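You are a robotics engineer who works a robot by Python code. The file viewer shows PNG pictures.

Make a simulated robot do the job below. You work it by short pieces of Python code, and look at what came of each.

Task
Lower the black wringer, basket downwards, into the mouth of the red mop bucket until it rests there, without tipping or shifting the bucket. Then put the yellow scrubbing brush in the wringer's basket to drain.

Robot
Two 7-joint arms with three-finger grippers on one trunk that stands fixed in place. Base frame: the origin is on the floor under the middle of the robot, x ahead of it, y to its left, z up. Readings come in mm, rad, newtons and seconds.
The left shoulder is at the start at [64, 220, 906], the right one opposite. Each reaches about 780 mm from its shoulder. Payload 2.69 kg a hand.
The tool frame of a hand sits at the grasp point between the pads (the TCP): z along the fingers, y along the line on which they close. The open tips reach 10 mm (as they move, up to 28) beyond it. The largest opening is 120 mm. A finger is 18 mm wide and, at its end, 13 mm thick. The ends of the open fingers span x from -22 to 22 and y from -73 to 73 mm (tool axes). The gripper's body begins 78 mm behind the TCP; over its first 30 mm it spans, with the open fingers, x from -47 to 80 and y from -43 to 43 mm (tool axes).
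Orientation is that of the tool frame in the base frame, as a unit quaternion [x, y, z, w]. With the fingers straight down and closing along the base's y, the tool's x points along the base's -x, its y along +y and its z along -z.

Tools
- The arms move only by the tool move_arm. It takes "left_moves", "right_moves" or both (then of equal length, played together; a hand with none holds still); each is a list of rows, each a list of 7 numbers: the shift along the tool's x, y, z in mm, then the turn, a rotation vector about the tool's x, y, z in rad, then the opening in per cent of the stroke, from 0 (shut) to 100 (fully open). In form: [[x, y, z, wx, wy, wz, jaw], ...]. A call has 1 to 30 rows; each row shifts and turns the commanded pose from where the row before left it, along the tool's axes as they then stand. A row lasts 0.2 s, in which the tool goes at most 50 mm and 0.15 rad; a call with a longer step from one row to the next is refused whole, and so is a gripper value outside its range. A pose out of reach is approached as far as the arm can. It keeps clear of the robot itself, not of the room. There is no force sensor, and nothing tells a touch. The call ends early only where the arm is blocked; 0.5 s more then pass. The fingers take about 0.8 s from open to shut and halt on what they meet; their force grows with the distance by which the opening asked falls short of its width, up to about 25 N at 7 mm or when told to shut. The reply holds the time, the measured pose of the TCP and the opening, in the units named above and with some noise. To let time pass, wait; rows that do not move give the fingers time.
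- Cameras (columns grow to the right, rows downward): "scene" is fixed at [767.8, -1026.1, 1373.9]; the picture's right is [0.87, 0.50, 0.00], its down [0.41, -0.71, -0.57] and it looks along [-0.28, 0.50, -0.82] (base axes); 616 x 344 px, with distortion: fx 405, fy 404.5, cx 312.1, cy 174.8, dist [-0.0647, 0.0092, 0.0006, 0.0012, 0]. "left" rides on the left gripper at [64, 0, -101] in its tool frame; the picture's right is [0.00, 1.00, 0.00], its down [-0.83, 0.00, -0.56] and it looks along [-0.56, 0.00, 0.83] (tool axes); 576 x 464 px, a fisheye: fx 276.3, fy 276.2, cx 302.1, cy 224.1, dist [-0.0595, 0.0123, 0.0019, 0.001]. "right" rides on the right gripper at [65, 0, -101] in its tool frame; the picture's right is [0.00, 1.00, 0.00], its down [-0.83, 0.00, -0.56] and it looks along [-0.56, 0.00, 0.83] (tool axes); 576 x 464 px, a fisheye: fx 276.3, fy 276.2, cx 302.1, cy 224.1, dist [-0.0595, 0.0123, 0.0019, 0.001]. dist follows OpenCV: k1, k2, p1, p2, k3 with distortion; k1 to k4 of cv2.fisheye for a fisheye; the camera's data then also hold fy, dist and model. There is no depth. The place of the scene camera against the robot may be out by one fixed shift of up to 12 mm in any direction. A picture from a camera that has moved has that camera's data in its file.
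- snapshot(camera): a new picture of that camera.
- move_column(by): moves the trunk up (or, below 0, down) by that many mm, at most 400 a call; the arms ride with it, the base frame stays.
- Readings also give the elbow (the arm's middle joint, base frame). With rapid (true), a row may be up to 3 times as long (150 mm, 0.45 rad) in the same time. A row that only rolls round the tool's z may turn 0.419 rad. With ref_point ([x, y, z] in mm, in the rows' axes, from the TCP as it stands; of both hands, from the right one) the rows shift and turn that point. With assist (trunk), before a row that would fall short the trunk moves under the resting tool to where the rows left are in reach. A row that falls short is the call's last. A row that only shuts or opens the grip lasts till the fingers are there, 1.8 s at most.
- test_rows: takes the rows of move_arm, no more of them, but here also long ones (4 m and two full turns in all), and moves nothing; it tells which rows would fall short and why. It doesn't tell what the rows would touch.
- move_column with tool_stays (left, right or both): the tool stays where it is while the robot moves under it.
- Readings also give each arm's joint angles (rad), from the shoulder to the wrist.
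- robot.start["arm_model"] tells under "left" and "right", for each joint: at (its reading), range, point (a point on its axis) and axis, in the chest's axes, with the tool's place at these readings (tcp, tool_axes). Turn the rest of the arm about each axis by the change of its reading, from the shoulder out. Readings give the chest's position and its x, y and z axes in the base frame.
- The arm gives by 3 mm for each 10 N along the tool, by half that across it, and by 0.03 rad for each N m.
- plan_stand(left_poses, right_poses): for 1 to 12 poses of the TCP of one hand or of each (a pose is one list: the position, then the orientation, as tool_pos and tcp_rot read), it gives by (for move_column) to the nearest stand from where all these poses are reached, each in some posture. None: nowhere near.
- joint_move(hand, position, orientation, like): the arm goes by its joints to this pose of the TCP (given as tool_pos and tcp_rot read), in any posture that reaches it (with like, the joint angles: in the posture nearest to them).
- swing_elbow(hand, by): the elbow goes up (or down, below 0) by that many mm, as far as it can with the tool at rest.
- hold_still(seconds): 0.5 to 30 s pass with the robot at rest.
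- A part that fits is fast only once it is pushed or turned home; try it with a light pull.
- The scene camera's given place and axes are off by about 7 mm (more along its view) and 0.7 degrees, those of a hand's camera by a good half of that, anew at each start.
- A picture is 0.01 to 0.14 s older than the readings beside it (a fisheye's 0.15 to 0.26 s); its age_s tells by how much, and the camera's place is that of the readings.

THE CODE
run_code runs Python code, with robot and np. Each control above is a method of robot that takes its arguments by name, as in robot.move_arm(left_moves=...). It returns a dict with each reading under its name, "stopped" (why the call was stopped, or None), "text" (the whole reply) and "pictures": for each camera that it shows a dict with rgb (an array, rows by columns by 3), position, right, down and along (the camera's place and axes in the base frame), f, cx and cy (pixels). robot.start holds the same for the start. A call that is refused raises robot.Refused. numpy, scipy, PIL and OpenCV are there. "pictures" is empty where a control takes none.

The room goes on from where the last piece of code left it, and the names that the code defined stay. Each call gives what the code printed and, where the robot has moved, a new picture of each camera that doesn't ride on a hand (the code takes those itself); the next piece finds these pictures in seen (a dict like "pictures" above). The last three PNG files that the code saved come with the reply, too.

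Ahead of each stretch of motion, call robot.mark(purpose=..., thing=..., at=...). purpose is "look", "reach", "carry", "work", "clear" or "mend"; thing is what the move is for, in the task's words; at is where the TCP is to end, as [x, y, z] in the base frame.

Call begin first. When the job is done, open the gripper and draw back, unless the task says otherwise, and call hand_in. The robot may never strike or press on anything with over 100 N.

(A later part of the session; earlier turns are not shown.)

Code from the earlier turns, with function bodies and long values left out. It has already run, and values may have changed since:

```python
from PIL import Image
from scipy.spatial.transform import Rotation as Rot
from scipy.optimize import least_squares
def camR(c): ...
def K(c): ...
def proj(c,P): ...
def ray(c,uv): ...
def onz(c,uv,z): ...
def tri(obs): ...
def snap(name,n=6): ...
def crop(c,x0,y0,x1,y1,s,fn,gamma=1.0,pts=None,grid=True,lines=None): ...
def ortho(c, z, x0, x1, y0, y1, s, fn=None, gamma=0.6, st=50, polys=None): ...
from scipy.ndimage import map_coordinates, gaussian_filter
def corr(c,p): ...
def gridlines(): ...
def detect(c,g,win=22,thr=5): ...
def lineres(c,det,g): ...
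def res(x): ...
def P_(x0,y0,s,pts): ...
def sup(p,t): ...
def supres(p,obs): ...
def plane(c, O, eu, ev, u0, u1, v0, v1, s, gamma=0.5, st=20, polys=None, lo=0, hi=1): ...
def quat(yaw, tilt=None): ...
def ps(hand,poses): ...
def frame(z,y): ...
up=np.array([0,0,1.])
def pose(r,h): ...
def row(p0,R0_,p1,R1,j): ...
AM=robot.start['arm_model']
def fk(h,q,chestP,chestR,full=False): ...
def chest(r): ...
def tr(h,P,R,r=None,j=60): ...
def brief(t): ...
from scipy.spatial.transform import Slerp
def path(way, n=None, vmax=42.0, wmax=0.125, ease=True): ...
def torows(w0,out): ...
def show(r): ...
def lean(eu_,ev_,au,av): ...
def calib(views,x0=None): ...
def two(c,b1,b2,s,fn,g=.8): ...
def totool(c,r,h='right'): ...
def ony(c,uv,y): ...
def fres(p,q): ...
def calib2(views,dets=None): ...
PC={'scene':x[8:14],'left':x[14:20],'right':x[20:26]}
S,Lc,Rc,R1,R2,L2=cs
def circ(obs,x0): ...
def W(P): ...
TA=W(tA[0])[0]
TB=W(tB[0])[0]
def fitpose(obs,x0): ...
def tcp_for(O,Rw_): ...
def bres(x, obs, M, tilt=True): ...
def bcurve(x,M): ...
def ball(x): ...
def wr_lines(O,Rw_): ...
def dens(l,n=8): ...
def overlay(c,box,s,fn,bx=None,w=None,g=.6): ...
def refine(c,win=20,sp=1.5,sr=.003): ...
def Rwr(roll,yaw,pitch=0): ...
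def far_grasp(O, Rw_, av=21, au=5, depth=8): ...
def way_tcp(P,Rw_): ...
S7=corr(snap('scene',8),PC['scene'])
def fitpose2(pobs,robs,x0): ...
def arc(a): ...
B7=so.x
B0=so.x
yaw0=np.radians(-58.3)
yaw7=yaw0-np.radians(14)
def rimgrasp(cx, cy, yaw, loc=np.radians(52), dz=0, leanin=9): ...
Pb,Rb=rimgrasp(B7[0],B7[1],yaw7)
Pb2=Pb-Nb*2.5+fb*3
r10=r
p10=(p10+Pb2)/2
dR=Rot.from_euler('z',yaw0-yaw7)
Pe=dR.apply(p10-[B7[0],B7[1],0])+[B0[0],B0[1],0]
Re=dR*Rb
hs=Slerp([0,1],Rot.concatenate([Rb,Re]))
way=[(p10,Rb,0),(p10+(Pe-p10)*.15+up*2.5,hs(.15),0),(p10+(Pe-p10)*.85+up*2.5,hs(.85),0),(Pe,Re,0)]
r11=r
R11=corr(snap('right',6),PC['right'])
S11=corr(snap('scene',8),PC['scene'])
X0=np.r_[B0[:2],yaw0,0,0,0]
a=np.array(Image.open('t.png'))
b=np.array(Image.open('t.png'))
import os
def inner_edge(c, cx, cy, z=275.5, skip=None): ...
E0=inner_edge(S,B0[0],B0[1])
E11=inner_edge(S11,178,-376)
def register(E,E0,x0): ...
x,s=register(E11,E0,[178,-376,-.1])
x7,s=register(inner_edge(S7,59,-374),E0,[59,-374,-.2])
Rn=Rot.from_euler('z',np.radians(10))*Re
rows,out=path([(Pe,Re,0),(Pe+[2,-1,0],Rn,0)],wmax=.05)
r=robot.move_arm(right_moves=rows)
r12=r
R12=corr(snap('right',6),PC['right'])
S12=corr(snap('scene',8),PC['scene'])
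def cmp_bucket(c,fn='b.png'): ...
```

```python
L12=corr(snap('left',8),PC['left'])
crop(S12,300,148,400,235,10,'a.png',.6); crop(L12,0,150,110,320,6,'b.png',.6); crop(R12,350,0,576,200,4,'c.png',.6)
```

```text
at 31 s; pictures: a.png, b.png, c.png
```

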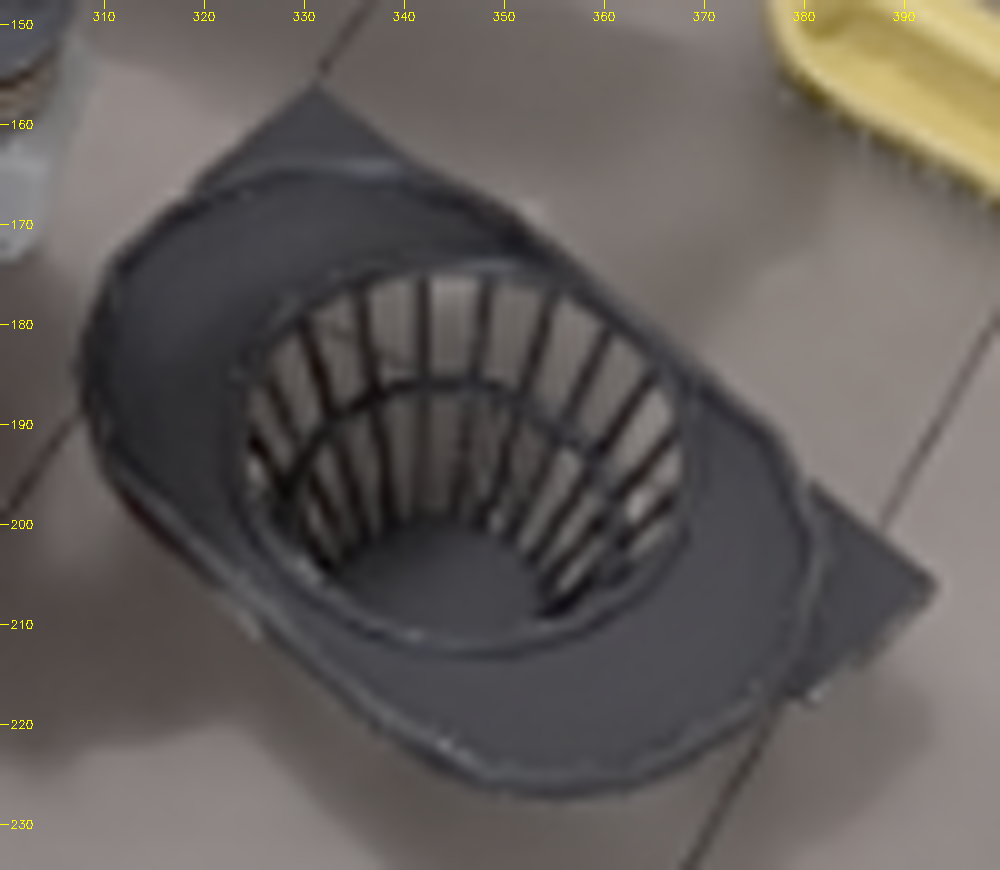

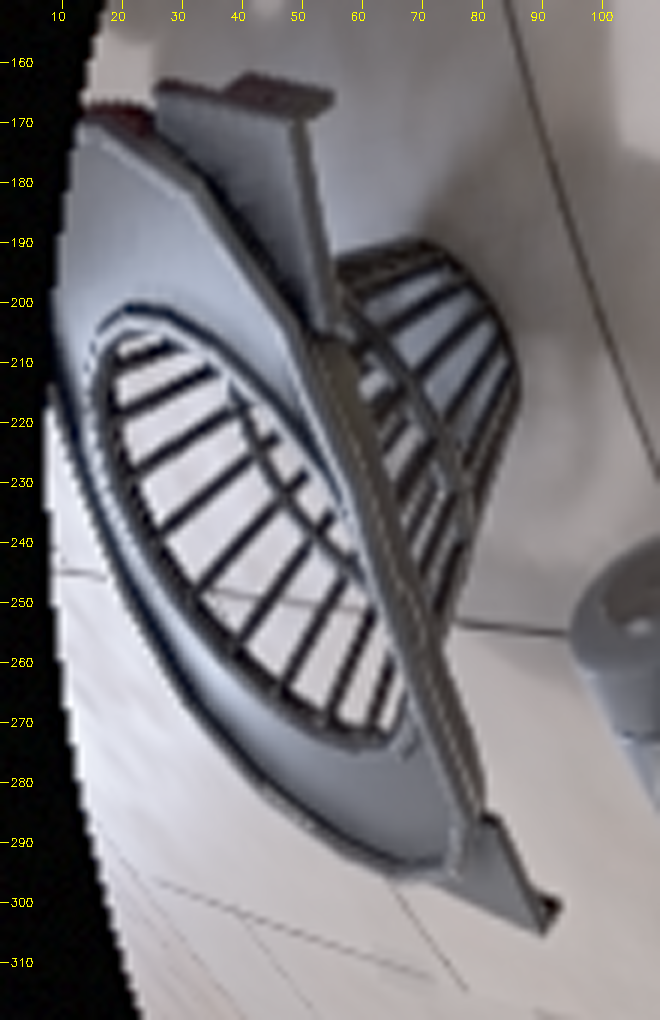

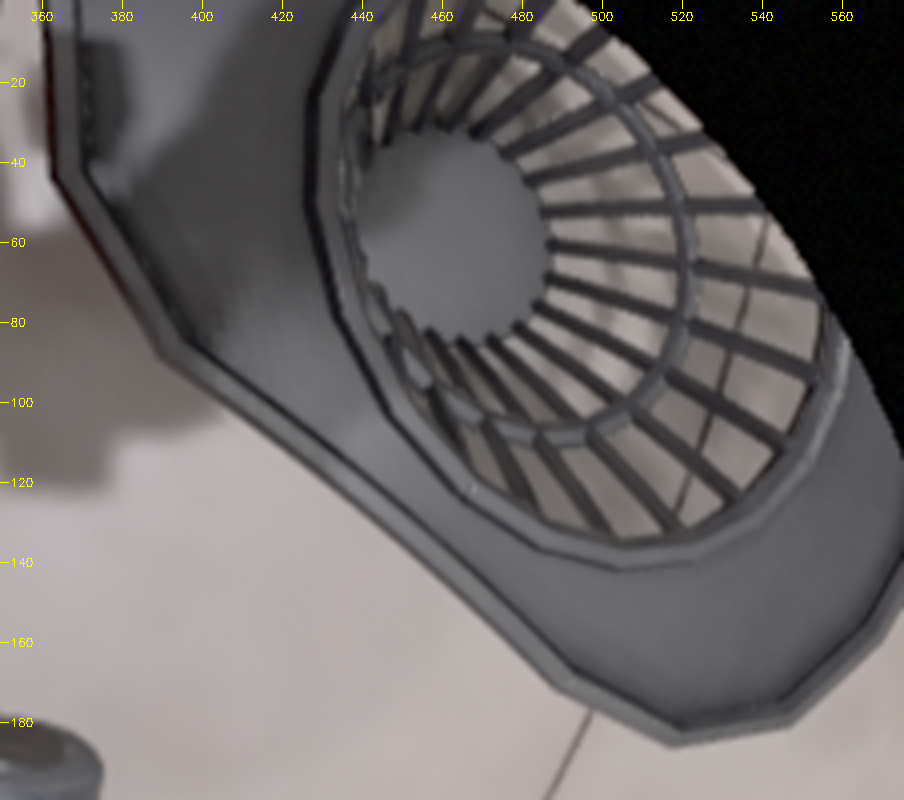

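```python
sA,sB=P_(300,148,10,[(315,86),(938,586)]); lA,lB=P_(0,150,6,[(290,118),(543,935)])
print(tri([(S12,sA),(L12,lA)]),tri([(S12,sB),(L12,lB)]))
ringR=P_(350,0,4,[(335,90),(330,200),(352,310),(400,405),(472,490),(545,537),(620,553),(695,548),(765,510),(815,440)])
ringS=P_(300,148,10,[(240,440),(265,335),(350,278),(480,263),(690,440),(685,530),(630,600),(540,640),(420,638),(320,590),(260,525)])
Ow,Rw=fitpose2([(S12,np.array([TA,TB]),np.array([sA,sB]),.6),(L12,np.array([TA,TB]),np.array([lA,lB]),1.2)],[(R12,(84,119),ringR,2),(S12,(84,119),ringS,.8)],np.r_[481,-275,0,Rwr(0,-15).as_rotvec()])
print(Ow,np.degrees(Rw.as_euler('xyz')))
Ofl=np.array([*(Ow+Rw.apply([0,0,112]))[:2],0]); yawW=Rw.as_euler('xyz')[2]; Rfl=Rot.from_euler('z',yawW); print(Ofl)
def far_grasp(O,Rw_,lam=25,au=0):
    u_,v_=Rw_.apply([1,0,0]),Rw_.apply([0,1,0])
    R=lean(u_,v_,au,-lam); M=R.as_matrix()
    edge=O+Rw_.apply([0,89.5,104]); ring=O+Rw_.apply([0,79.6,117.5])
    P=ring+M[:,1]*((edge-ring)@M[:,1])/2+M[:,2]*14
    return P,R
p12,Rt12=pose(r12,'right'); f12=Rt12.as_matrix()[:,2]
for au in(0,6):
    Pg,Rg=far_grasp(Ofl,Rfl,25,au); fg=Rg.as_matrix()[:,2]; print(Pg,Rfl.inv().apply(Pg-Ofl))
    sl=Slerp([0,1],Rot.concatenate([Rt12,Rg]))
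    way=[(p12,Rt12,40),(p12-f12*62,Rt12,42),(np.array([420,-330,335.]),sl(.4),42),(Pg-fg*100,Rg,42)]
    rows,out=path(way,vmax=42,wmax=.13)
    print(len(rows),robot.test_rows(right_moves=rows+torows(way[-1],[(Pg,Rg,40)]))['text'])
Bc=np.array([178.2,-392.8,0]); yawB=yaw0-np.radians(.6); bl=np.array([np.cos(yawB),np.sin(yawB),0]); bs=np.cross(up,bl)
RwT=Rot.from_matrix(np.c_[bs,-bl,up])
Os=Bc+bl*50+up*(285-104)
print(ps('right',[far_grasp(Os+up*h,RwT,29) for h in(0,70,170)]),[ps('right',[far_grasp(Os+up*h,RwT,29)]) for h in(0,70,170)])
```

```text
(array([ 352.0926, -156.1055,  114.34  ]), [0.1, 0.1]) (array([ 654.0576, -237.3854,  114.8284]), [0.4, 0.4])
res [ 0.3 -1.1  0.7 -0.1  0.5 -0.3  0.8 -0.3 -0.1  0.5  0.2  0.5  0.5  0.7  1.2  0.5 -0.2 -0.4  0.2 -0.9  0.2  0.9  1.   0.  -0.2 -0.1 -0.1 -0.  -0.3]
[ 480.7246 -275.8756    2.3251] [ -0.7712   0.7181 -15.1722]
[ 482.4738 -274.788     0.    ]
[ 503.4991 -197.2535  101.7101] [ -0.      80.3346 101.7101]
13 right hand would fall short: row 11 (row 11: the arm would meet the robot's body; short by 12.0 mm and 0.035 rad; another posture of the arm reaches the last pose; with assist the robot looks for a place from which the rows are in reach)
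[ 505.0939 -197.6742  101.8083] [  1.6493  80.346  101.8083]
13 right hand would fall short: row 7, 8, 9, 12 (row 7: the arm would meet the robot's body; short by 11.0 mm and 0.035 rad; another posture of the arm reaches the last pose; with assist the robot looks for a place from which the rows are in reach)
300.0 [100.0, 200.0, 300.0]
at 31 s; pictures: scene
```

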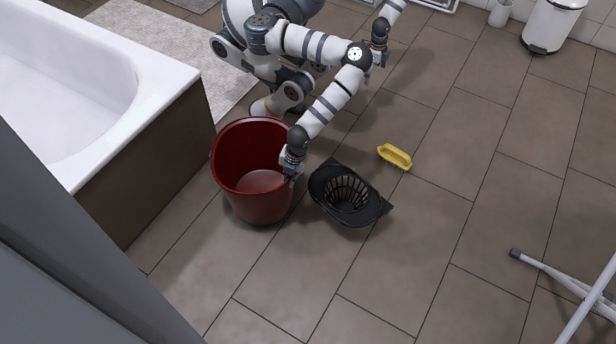

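```python
def ik(h,P,R,ch,q0,w=.02,elb=None):
    lo,hi=np.array(AM[h]['range']).T
    def f(q):
        p,Ro,pts=fk(h,q,*ch,full=True)
        e=np.r_[(p-P),(Ro.inv()*R).as_rotvec()*300,(q-q0)*w*10]
        return e if elb is None else np.r_[e,(pts[3]-elb)*.01]
    so=least_squares(f,np.clip(q0,lo+.03,hi-.03),bounds=(lo+.02,hi-.02)); return so.x,np.linalg.norm(so.fun[:6])
ch=chest(r12)
Pg,Rg=far_grasp(Ofl,Rfl,25,3); fg=Rg.as_matrix()[:,2]; Ppre=Pg-fg*100; Pup=p12-f12*68
qup,e=ik('right',Pup,Rt12,ch,np.array(r12['right_joint angles'])); print(qup,e,fk('right',qup,*ch,full=True)[2][3])
for elb in([380,-200,720],[370,-280,700],[340,-340,660],[300,-380,600]):
    q,e=ik('right',Ppre,Rg,ch,np.array([2.6,.3,.5,1.5,0,0,0]),w=.001,elb=np.array(elb,float)); print(np.round(q,2),round(e,2),np.round(fk('right',q,*ch,full=True)[2][3]))
    q2,e=ik('right',Pg,Rg,ch,q); print('  grasp',np.round(q2,2),round(e,2),np.round(fk('right',q2,*ch,full=True)[2][3]))
    print('  ',[np.round(fk('right',qup+(q-qup)*a,*ch)[0]).tolist() for a in np.linspace(0,1,7)])
```

```text
[ 2.6117 -0.2932 -1.0882  2.1651  1.4694 -1.0421 -0.3981] 7.781906282683736e-05 [ 411.8696 -160.3905  679.226 ]
[ 2.45 -0.18  0.32  1.24 -1.02 -0.89  1.36] 0.01 [ 415. -160.  619.]
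  grasp [ 2.15 -0.13  0.25  0.95 -1.07 -0.82  1.29] 0.0 [ 402. -177.  534.]
   [[341.0, -407.0, 341.0], [301.0, -352.0, 306.0], [281.0, -323.0, 287.0], [294.0, -307.0, 264.0], [342.0, -281.0, 231.0], [418.0, -230.0, 200.0], [511.0, -155.0, 192.0]]
[ 2.35  0.01  0.63  1.24 -1.37 -1.1   1.46] 0.02 [ 419. -206.  595.]
  grasp [ 2.09  0.02  0.57  0.95 -1.43 -0.98  1.35] 0.0 [ 399. -211.  520.]
   [[341.0, -407.0, 341.0], [278.0, -333.0, 302.0], [241.0, -298.0, 291.0], [248.0, -286.0, 270.0], [300.0, -264.0, 230.0], [392.0, -216.0, 193.0], [511.0, -155.0, 192.0]]
[ 2.22  0.15  0.93  1.24 -1.66 -1.31  1.47] 0.02 [ 413. -241.  562.]
  grasp [ 1.99  0.13  0.87  0.95 -1.72 -1.14  1.35] 0.0 [ 390. -236.  499.]
   [[341.0, -407.0, 341.0], [257.0, -314.0, 299.0], [206.0, -273.0, 299.0], [209.0, -262.0, 280.0], [266.0, -240.0, 230.0], [372.0, -193.0, 188.0], [511.0, -155.0, 192.0]]
[ 2.02  0.24  1.29  1.24 -1.96 -1.53  1.42] 0.02 [ 395. -264.  518.]
  grasp [ 1.85  0.21  1.23  0.95 -2.03 -1.31  1.3 ] 0.0 [ 372. -255.  472.]
   [[341.0, -407.0, 341.0], [233.0, -291.0, 298.0], [170.0, -245.0, 312.0], [173.0, -236.0, 291.0], [237.0, -207.0, 228.0], [358.0, -158.0, 182.0], [511.0, -155.0, 192.0]]
at 31 s; pictures: none, as the robot has not moved
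```

```python
sl=Slerp([0,1],Rot.concatenate([Rt12,Rg]))
Pw=np.array([400,-385,345.])
rows,out=path([(p12,Rt12,40),(p12-f12*55,Rt12,42),(Pw,sl(.2),42)],vmax=34,wmax=.12)
rows=[[0,0,0,0,0,0,40]]+rows
print(robot.test_rows(right_moves=rows)['text'])
robot.mark(purpose='clear',thing='red mop bucket',at=[float(v) for v in Pw])
r=robot.move_arm(right_moves=rows); show(r)
robot.mark(purpose='mend',thing='black wringer',at=[float(v) for v in Pw])
r=robot.swing_elbow(hand='right',by=150); show(r); r13=r
S13=corr(snap('scene',8),PC['scene']); xb=cmp_bucket(S13)
p13,Rt13=pose(r13,'right')
rows,out=path([(p13,Rt13,42),(np.array([470,-250,300.]),sl(.65),42),(Ppre,Rg,42)],vmax=42,wmax=.13)
print(len(rows),robot.test_rows(right_moves=rows+torows((Ppre,Rg),[(Pg,Rg,40)]))['text'])
```

```text
every row is in reach
time_s: 33.6
left_tool_pos: [340.1, 209.9, 256.3]
left_tcp_rot: [0.001, 1.0, 0.0, 0.0]
left_finger_gap: 119.8
left_joint angles: [2.665, 0.646, 0.457, 2.346, 0.941, 0.773, -1.293]
left_elbow: [365.4, 383.3, 680.6]
right_tool_pos: [400.1, -385.4, 346.8]
right_tcp_rot: [0.537, 0.837, -0.096, -0.04]
right_finger_gap: 50.7
right_joint angles: [2.662, -0.396, -0.979, 2.007, 1.326, -0.929, -0.267]
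right_elbow: [400.9, -130.1, 700.7]
right joints allow a turn about the tool's z of: [0.175, -2.967]
trunk travel left (down, up): [1.0, 438.0]
chest position: [113.6, -0.3, 658.5]
chest axes: [[0.6736, 0.0, -0.7391], [0.0, 1.0, 0.0], [0.7391, 0.0, 0.6736]]
stopped None
time_s: 34.7
left_tool_pos: [340.1, 210.0, 256.6]
left_tcp_rot: [0.0, 1.0, 0.0, 0.0]
left_finger_gap: 119.8
left_joint angles: [2.672, 0.648, 0.456, 2.351, 0.944, 0.775, -1.295]
left_elbow: [365.7, 387.9, 681.5]
right_tool_pos: [400.2, -385.4, 347.2]
right_tcp_rot: [0.538, 0.837, -0.097, -0.038]
right_finger_gap: 50.7
right_joint angles: [2.964, -0.113, -0.611, 2.011, 0.853, -0.543, 0.028]
right_elbow: [385.3, -202.7, 776.9]
right hand out of reach, approached as far as the arm can: row 1
trunk travel left (down, up): [-19.0, 419.0]
chest position: [114.7, 0.6, 657.4]
chest axes: [[0.6734, 0.0, -0.7393], [0.0, 1.0, -0.0001], [0.7393, 0.0001, 0.6734]]
stopped None
[ 178.4735 -393.2415   -0.0235] -1.343815685889944 3.194729343181357 shift [ 1.6201 -0.7953]
9 right hand would fall short: row 7 (row 7: the arm would meet the robot's body; short by 26.0 mm and 0.07 rad; another posture of the arm reaches the last pose; with assist the robot looks for a place from which the rows are in reach)
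at 35 s; pictures: scene, b.png
```

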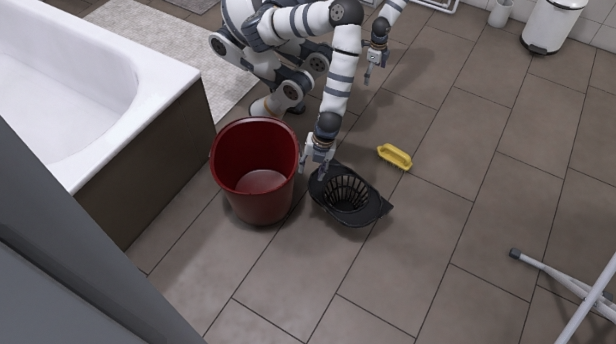

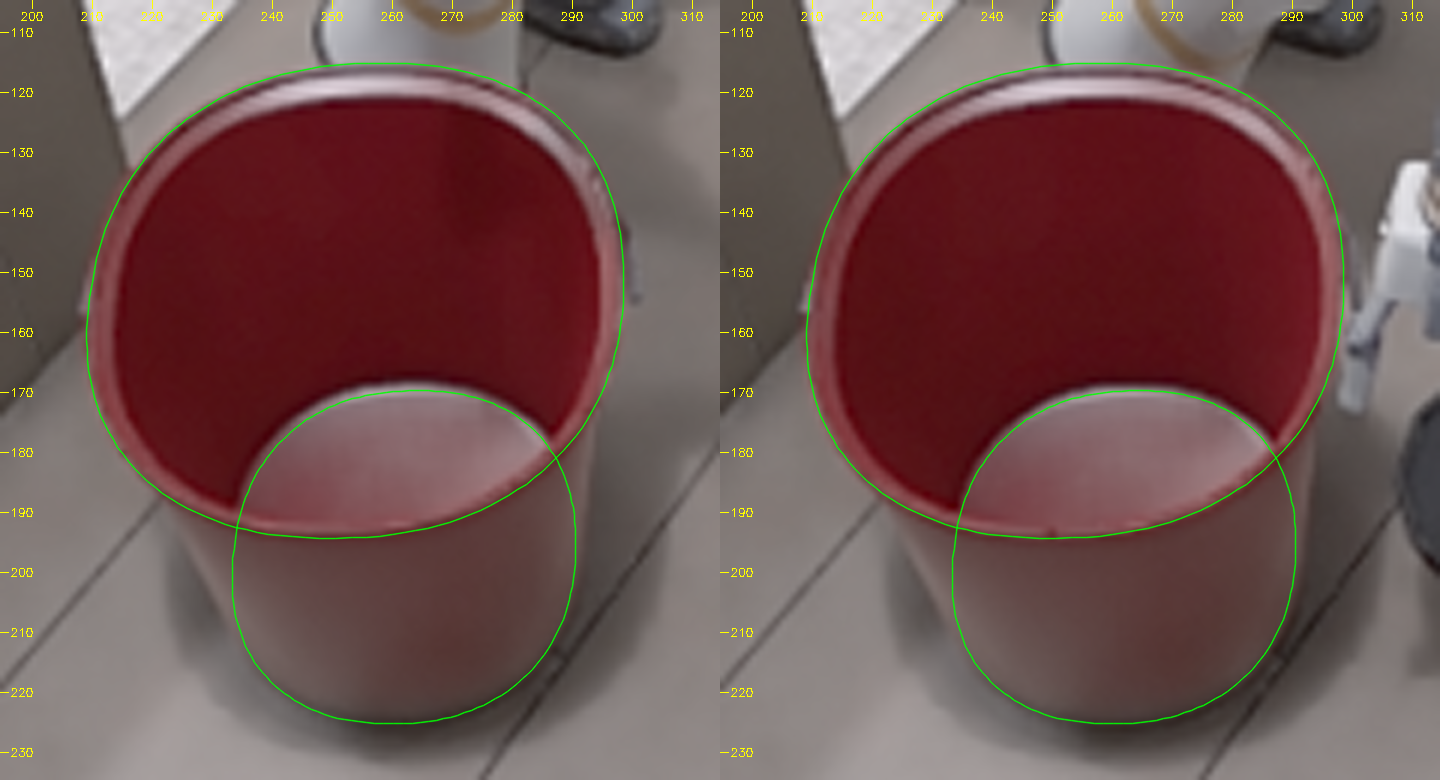

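```python
def short(t): return t.replace('right hand would fall short: ','').replace('; with assist the robot looks for a place from which the rows are in reach','')[:150]
sl=Slerp([0,1],Rot.concatenate([Rt13,Rg]))
cands={}
for name,mid,a,vm,wm in (('a',[480,-300,240],.65,42,.13),('b',[500,-290,250],.85,42,.13),('c',[490,-260,230],.45,42,.13),('d',[470,-250,300],.65,32,.10),('e',[520,-280,260],.6,36,.11),('f',[490,-280,215],.75,34,.10)):
    rows,out=path([(p13,Rt13,42),(np.array(mid,float),sl(a),42),(Ppre,Rg,42)],vmax=vm,wmax=wm); cands[name]=(rows,out)
    print(name,len(rows),short(robot.test_rows(right_moves=rows+torows((Ppre,Rg),[(Pg,Rg,40)]))['text']))
```

```text
a 10 row 6 (row 6: the arm would meet the robot's body; short by 27.0 mm and 0.07 rad; another posture of the arm reaches the last pose)
b 11 row 7 (row 7: the arm would meet the robot's body; short by 28.0 mm and 0.087 rad; another posture of the arm reaches the last pose)
c 10 row 6 (row 6: the arm would meet the robot's body; short by 20.0 mm and 0.07 rad; another posture of the arm reaches the last pose)
d 12 every row is in reach
e 11 row 7 (row 7: the arm would meet the robot's body; short by 16.0 mm and 0.052 rad; another posture of the arm reaches the last pose)
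f 12 row 7 (row 7: the arm would meet the robot's body; short by 8.0 mm and 0.035 rad; another posture of the arm reaches the last pose)
at 35 s; pictures: scene
```

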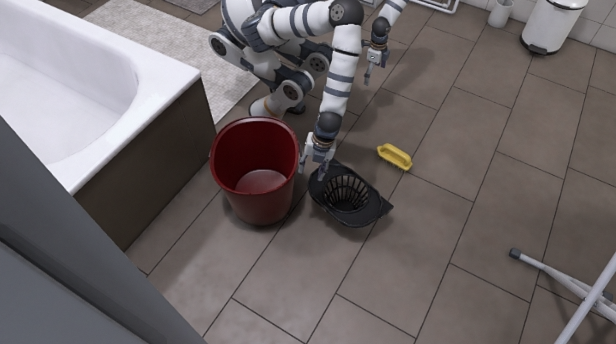

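```python
robot.mark(purpose='reach',thing='black wringer',at=[float(v) for v in Ppre])
r=robot.move_arm(right_moves=cands['d'][0]); show(r); r14=r; print(Ppre,Rg.as_quat())
R14=corr(snap('right',8),PC['right'])
overlay(R14,(0,0,576,464),2,'a.png',None,(Ofl,Rfl))
crop(R14,120,20,360,300,4,'b.png',.55,grid=False)
```

```text
time_s: 37.2
left_tool_pos: [340.2, 210.0, 256.5]
left_tcp_rot: [0.0, 1.0, 0.0, 0.0]
left_finger_gap: 119.8
left_joint angles: [2.683, 0.649, 0.454, 2.36, 0.951, 0.777, -1.297]
left_elbow: [365.7, 387.9, 681.5]
right_tool_pos: [495.9, -194.5, 246.4]
right_tcp_rot: [0.2, 0.959, -0.202, -0.01]
right_finger_gap: 50.7
right_joint angles: [2.698, -0.41, -0.086, 1.518, -0.246, -0.578, 0.979]
right_elbow: [392.7, -105.1, 689.7]
right hand out of reach, approached as far as the arm can: row 10 (row 10: the arm would meet the robot's body; short by 26.0 mm and 0.052 rad)
right joints allow a turn about the tool's z of: [1.92, -4.538]
trunk travel left (down, up): [-9.0, 429.0]
chest position: [115.8, 0.4, 653.9]
chest axes: [[0.6733, 0.0, -0.7394], [0.0, 1.0, 0.0], [0.7394, 0.0, 0.6733]]
stopped None
[ 510.7666 -155.4825  192.2634] [ 0.1345  0.9667 -0.2176 -0.0032]
at 37 s; pictures: scene, a.png, b.png
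```

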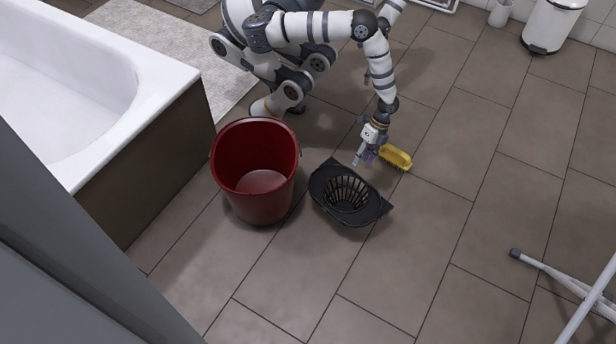

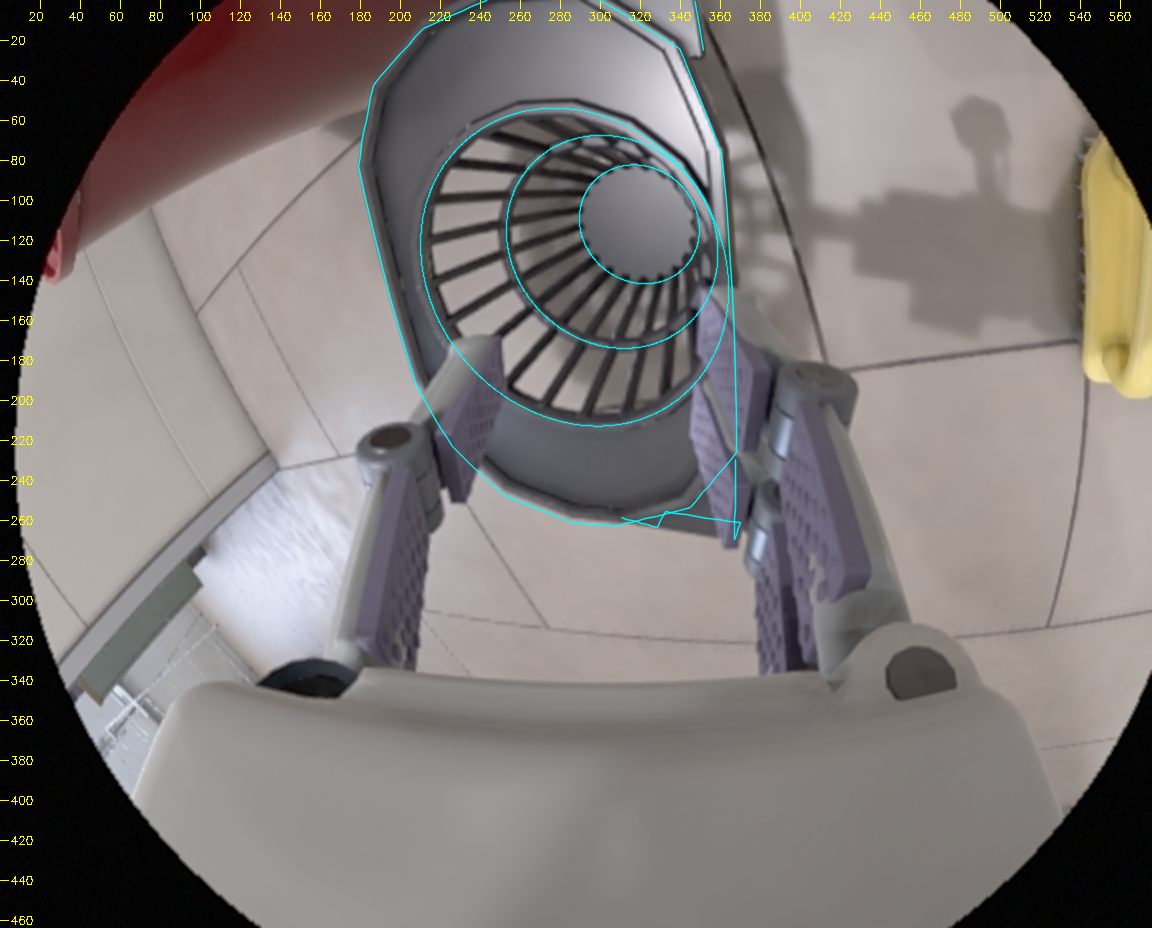

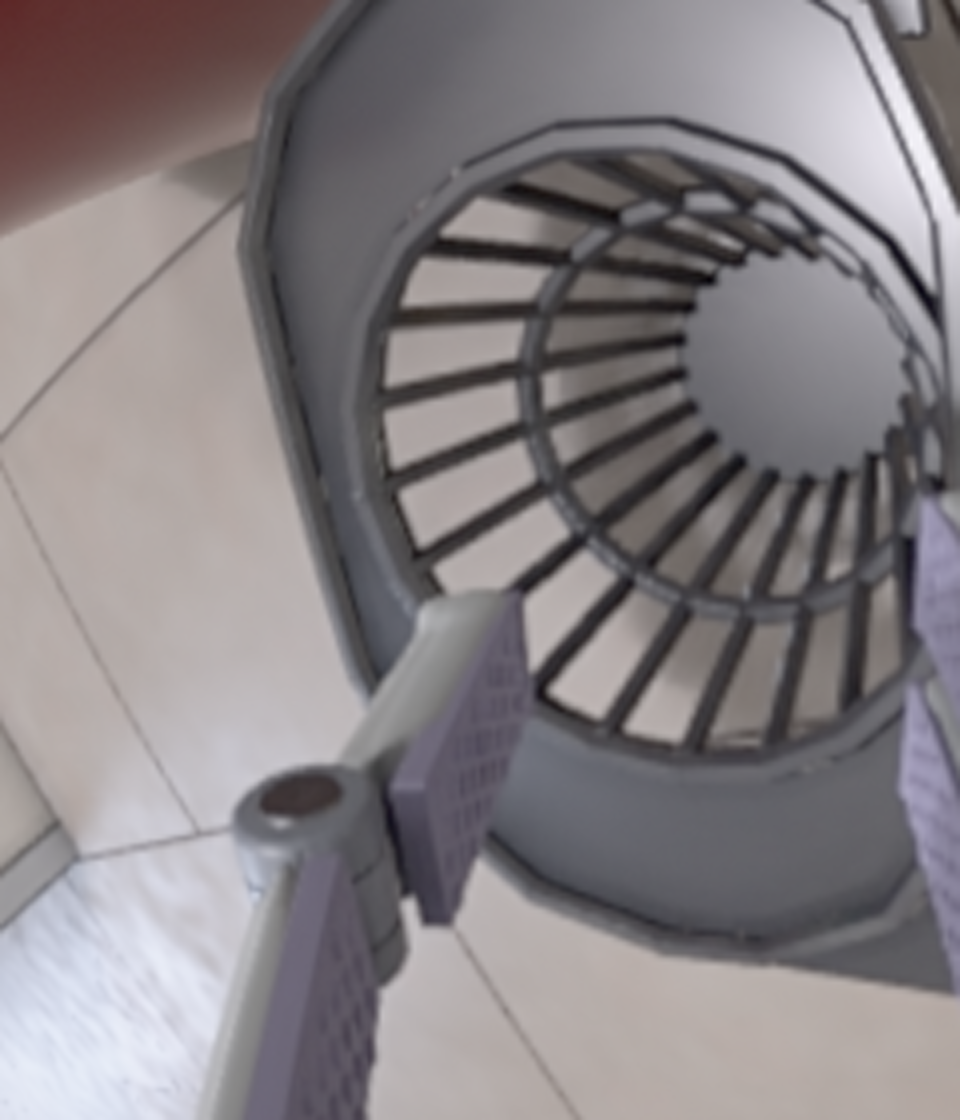

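```python
p14,Rt14=pose(r14,'right'); ch=chest(r14); q14=np.array(r14['right_joint angles'])
rows,out=path([(p14,Rt14,42),(Ppre,Rg,42)],vmax=25,wmax=.06)
print(len(rows),short(robot.test_rows(right_moves=rows+torows((Ppre,Rg),[(Pg,Rg,40)]))['text']))
for elb in([380,-200,720],[370,-240,720],[370,-280,700]):
    q,e=ik('right',Ppre,Rg,ch,np.array([2.6,.1,.5,1.3,-1,-1,1.3]),w=.001,elb=np.array(elb,float)); print(np.round(q,2),round(e,2),np.round(fk('right',q,*ch,full=True)[2][3]))
    print('  ',[np.round(fk('right',q14+(q-q14)*a,*ch)[0]).tolist() for a in np.linspace(0,1,7)])
qlike=q
```

```text
5 every row is in reach
[ 2.43 -0.18  0.32  1.22 -1.02 -0.89  1.36] 0.01 [ 415. -160.  619.]
   [[495.0, -195.0, 247.0], [490.0, -183.0, 234.0], [487.0, -174.0, 223.0], [488.0, -166.0, 213.0], [493.0, -160.0, 205.0], [500.0, -157.0, 198.0], [511.0, -155.0, 192.0]]
[ 2.39 -0.09  0.46  1.22 -1.2  -0.98  1.42] 0.02 [ 418. -181.  610.]
   [[495.0, -195.0, 247.0], [484.0, -181.0, 232.0], [479.0, -170.0, 220.0], [479.0, -162.0, 210.0], [485.0, -156.0, 202.0], [496.0, -153.0, 196.0], [511.0, -155.0, 192.0]]
[ 2.33  0.01  0.64  1.22 -1.39 -1.1   1.46] 0.02 [ 418. -206.  595.]
   [[495.0, -195.0, 247.0], [476.0, -178.0, 228.0], [466.0, -164.0, 215.0], [465.0, -154.0, 205.0], [473.0, -148.0, 198.0], [489.0, -148.0, 194.0], [511.0, -155.0, 192.0]]
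at 37 s; pictures: scene
```

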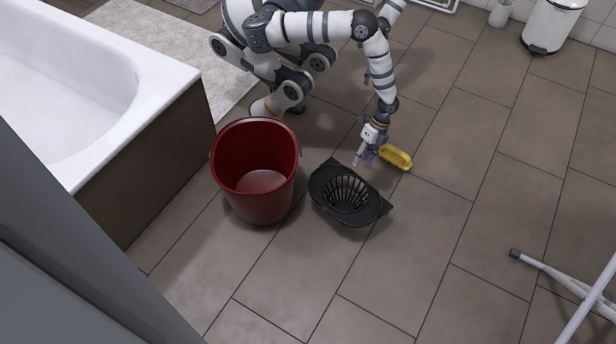

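```python
Ppre=Pg-fg*115
q,e=ik('right',Ppre,Rg,ch,qlike,w=.001,elb=np.array([370,-290,700.])); print(q)
robot.mark(purpose='reach',thing='black wringer',at=[float(v) for v in Ppre])
r=robot.joint_move(hand='right',position=[float(v) for v in Ppre],orientation=[float(v) for v in Rg.as_quat()],like=[float(v) for v in q]); show(r); r15=r; print(Ppre,Rg.as_quat())
R15=corr(snap('right',8),PC['right'])
overlay(R15,(0,0,576,464),2,'a.png',None,(Ofl,Rfl))
crop(R15,230,40,390,290,4,'b.png',.55)
```

```text
[ 2.3441  0.031   0.6973  1.2434 -1.4222 -1.155   1.4711]
time_s: 38.9
left_tool_pos: [339.8, 209.9, 256.7]
left_tcp_rot: [0.0, 1.0, 0.0, 0.0]
left_finger_gap: 119.8
left_joint angles: [2.698, 0.653, 0.452, 2.375, 0.96, 0.78, -1.299]
left_elbow: [366.4, 388.3, 681.8]
right_tool_pos: [512.6, -149.2, 205.9]
right_tcp_rot: [0.136, 0.966, -0.219, -0.005]
right_finger_gap: 50.7
right_joint angles: [2.381, -0.005, 0.634, 1.25, -1.344, -1.115, 1.461]
right_elbow: [418.6, -201.8, 604.7]
trunk travel left (down, up): [-9.0, 429.0]
chest position: [117.2, -0.1, 649.0]
chest axes: [[0.6738, 0.0, -0.7389], [0.0, 1.0, 0.0], [0.7389, 0.0, 0.6738]]
stopped None
[ 511.737  -149.1849  205.8427] [ 0.1345  0.9667 -0.2176 -0.0032]
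at 39 s; pictures: scene, a.png, b.png
```

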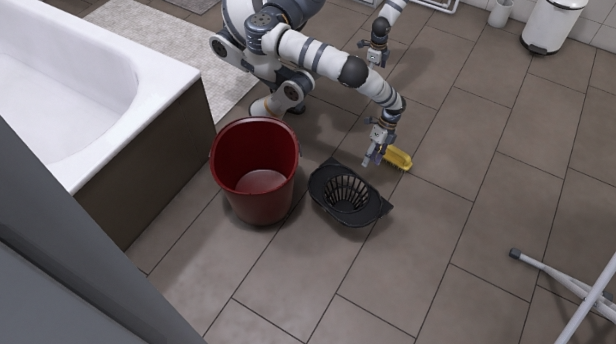

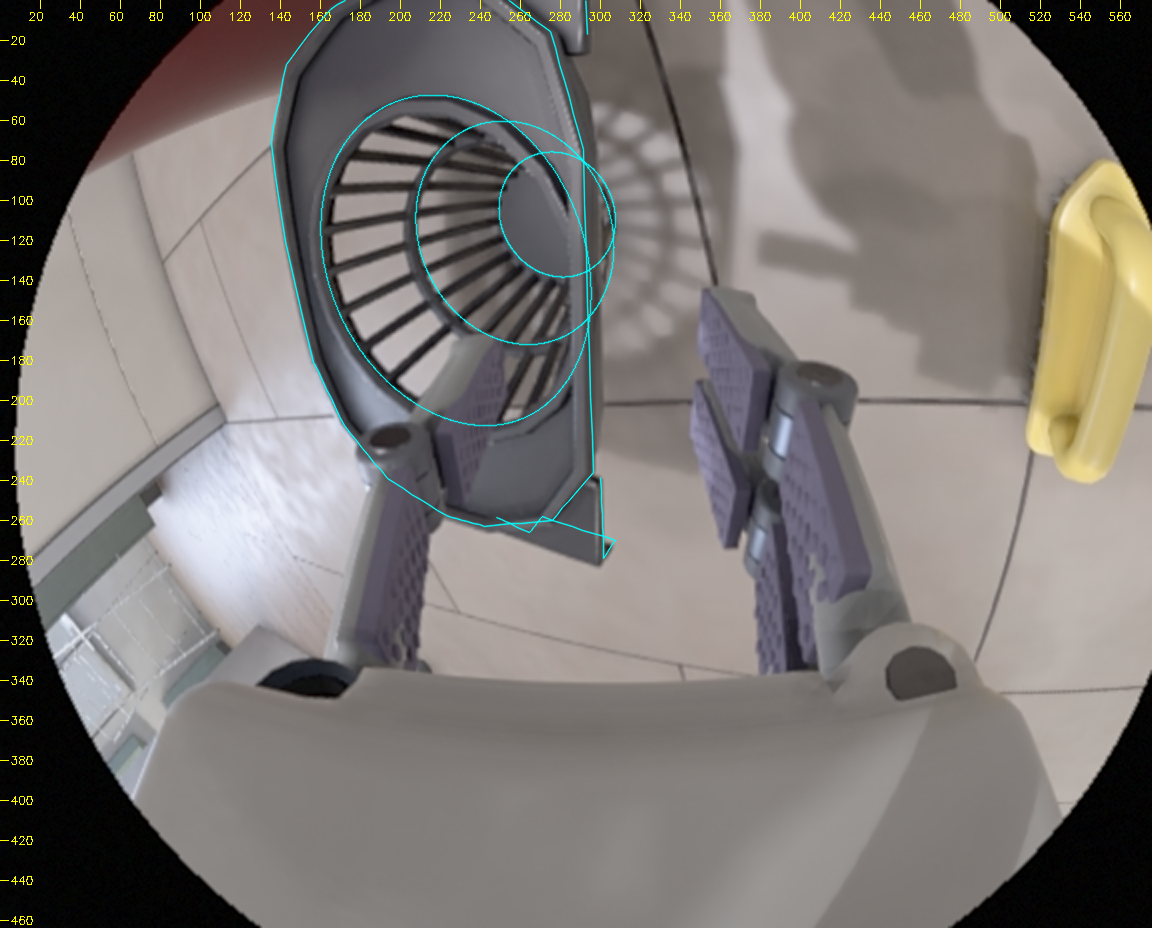

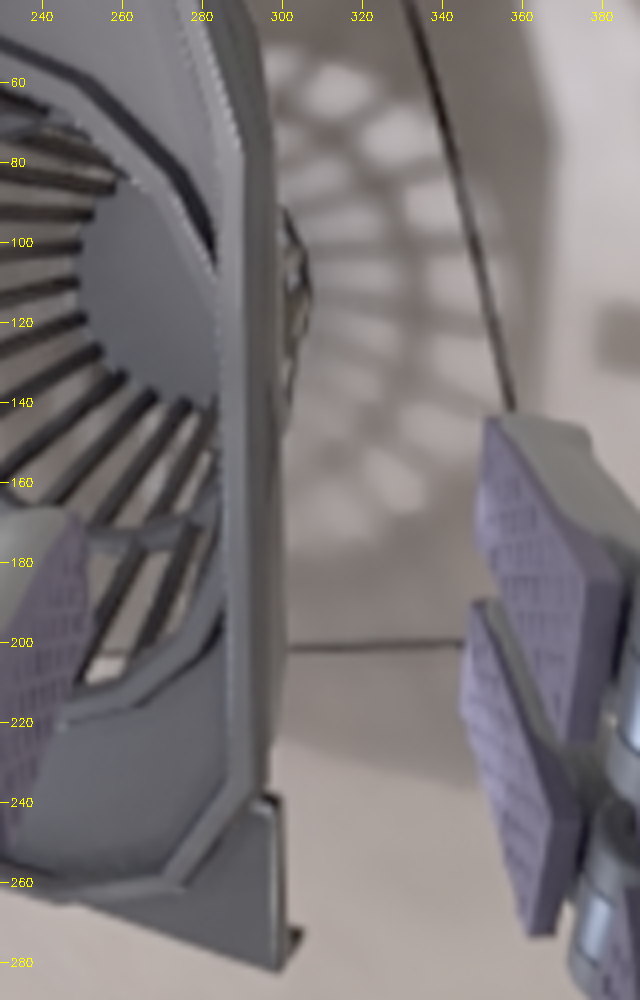

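```python
p15,Rt15=pose(r15,'right')
ins=Rfl.inv().apply(onz(R15,[(284,110),(284.5,150),(285.5,200)],119.5)-Ofl); outs_=Rfl.inv().apply(onz(R15,[(299,110),(300.3,150),(300.3,200)],104)-Ofl)
print(ins,outs_)
edge=Ofl+Rfl.apply([0,np.interp(0,outs_[:,0],outs_[:,1]),104]); inn=Ofl+Rfl.apply([0,np.interp(0,ins[:,0],ins[:,1]),119.5])
M=Rg.as_matrix(); print('width',(edge-inn)@M[:,1],'lever',(edge-inn)@M[:,2])
Pg=inn+M[:,1]*((edge-inn)@M[:,1])/2+M[:,2]*16; print(Pg,Rfl.inv().apply(Pg-Ofl))
rows,out=path([(p15,Rt15,42),(Pg-fg*55,Rg,36),(Pg,Rg,32)],vmax=28)
print(len(rows),short(robot.test_rows(right_moves=rows)['text']))
robot.mark(purpose='reach',thing='black wringer',at=[float(v) for v in Pg])
r=robot.move_arm(right_moves=rows); show(r); r16=r
R16=corr(snap('right',8),PC['right'])
overlay(R16,(0,0,576,464),2,'a.png',None,None)
L16=corr(snap('left',8),PC['left']); crop(L16,0,150,130,320,6,'b.png',.6)
```

```text
[[-26.0943  76.5284 119.5   ]
 [  6.975   75.2708 119.5   ]
 [ 53.7665  73.4823 119.5   ]] [[-23.065   81.2839 104.    ]
 [ 11.6895  81.4776 104.    ]
 [ 60.8984  80.1116 104.    ]]
width 11.8613151460119 lever 11.551299427384302
[ 502.7417 -203.4477  102.5153] [  0.8901  74.1581 102.5153]
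6 every row is in reach
time_s: 41.0
left_tool_pos: [340.1, 209.9, 256.5]
left_tcp_rot: [0.0, 1.0, 0.0, 0.0]
left_finger_gap: 119.8
left_joint angles: [2.691, 0.651, 0.454, 2.368, 0.956, 0.778, -1.297]
left_elbow: [366.4, 388.3, 681.8]
right_tool_pos: [502.3, -203.0, 102.5]
right_tcp_rot: [0.133, 0.967, -0.216, -0.003]
right_finger_gap: 38.3
right_joint angles: [2.089, 0.023, 0.541, 0.963, -1.421, -0.956, 1.356]
right_elbow: [398.3, -212.0, 523.1]
right joints allow a turn about the tool's z of: [1.745, -4.363]
trunk travel left (down, up): [-9.0, 429.0]
chest position: [115.0, 0.2, 651.1]
chest axes: [[0.6733, 0.0, -0.7393], [0.0, 1.0, 0.0], [0.7393, 0.0, 0.6733]]
stopped None
at 41 s; pictures: scene, a.png, b.png
```

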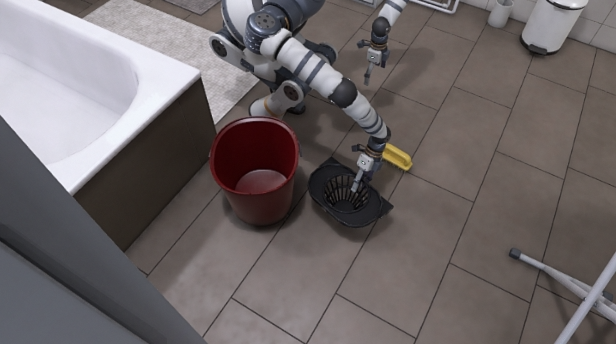

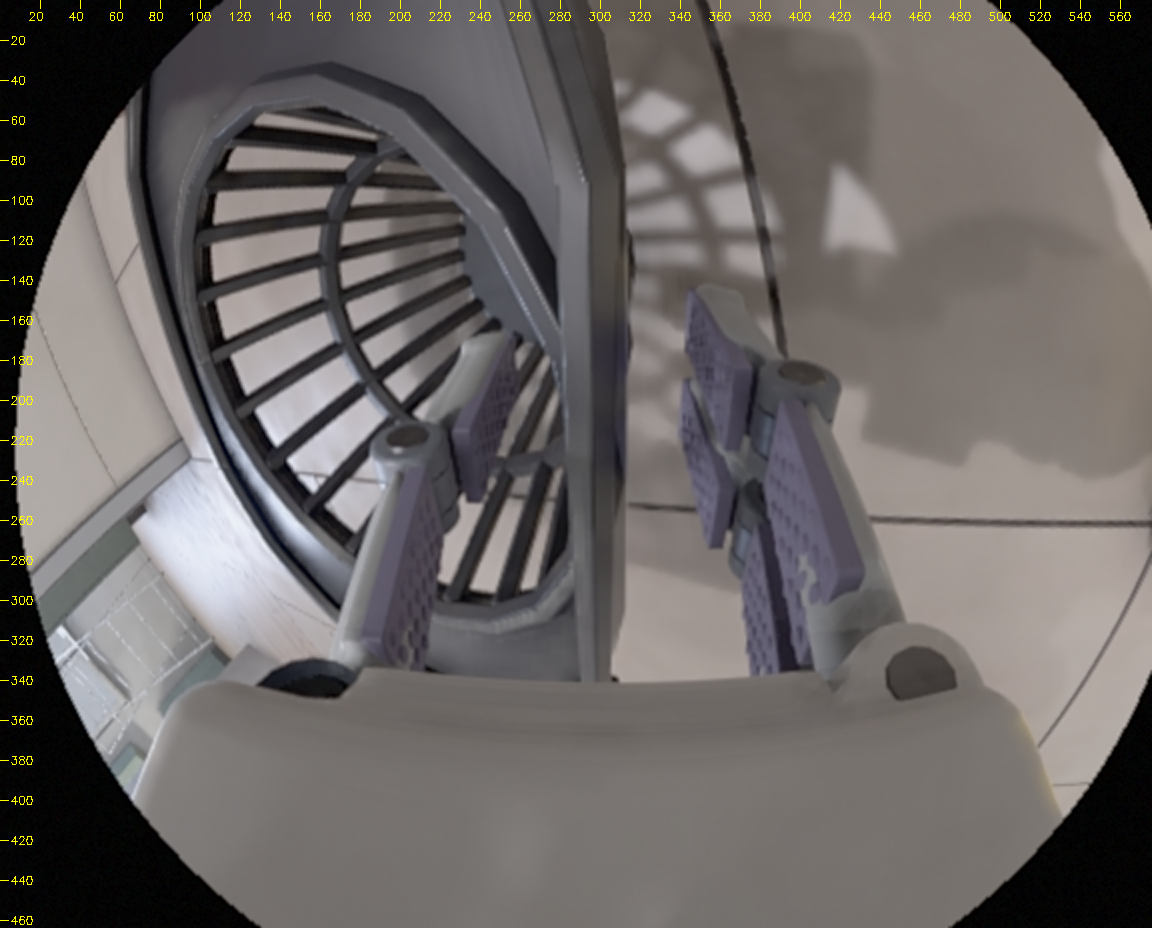

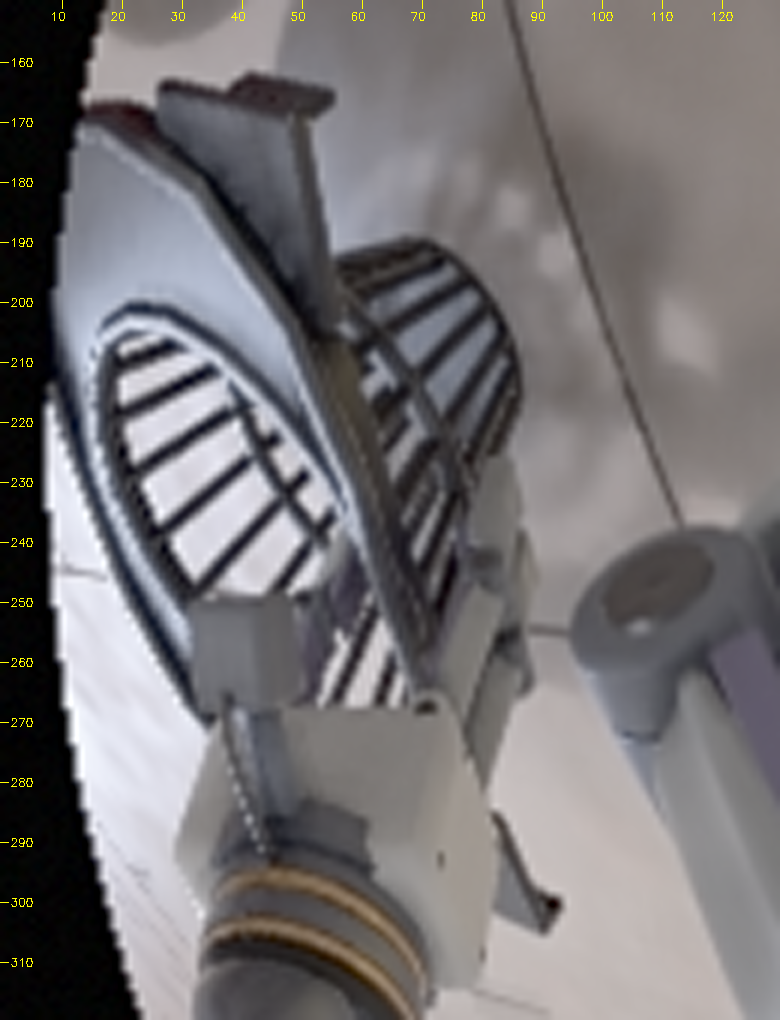

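```python
p16,Rt16=pose(r16,'right')
P,e=tri([(R14,(355.8,74.5)),(R15,(287,77.5)),(R16,(286,92))]); print(Rfl.inv().apply(P-Ofl),e,Rt16.inv().apply(P-p16))
P,e=tri([(R14,(287.5,50)),(R15,(220,49)),(R16,(164,31))]); print(Rfl.inv().apply(P-Ofl),e)
crop(R16,200,0,400,300,4,'a.png',.55)
crop(R15,170,0,320,150,6,'b.png',.55)
crop(R14,240,0,390,150,6,'c.png',.8)
```

```text
[-54.8325  84.9113 128.5869] [1.9, 2.2, 0.3] [ 53.7277  -2.5044 -30.6799]
[-82.253   29.3313 126.443 ] [1.6, 3.9, 2.4]
at 41 s; pictures: a.png, b.png, c.png
```

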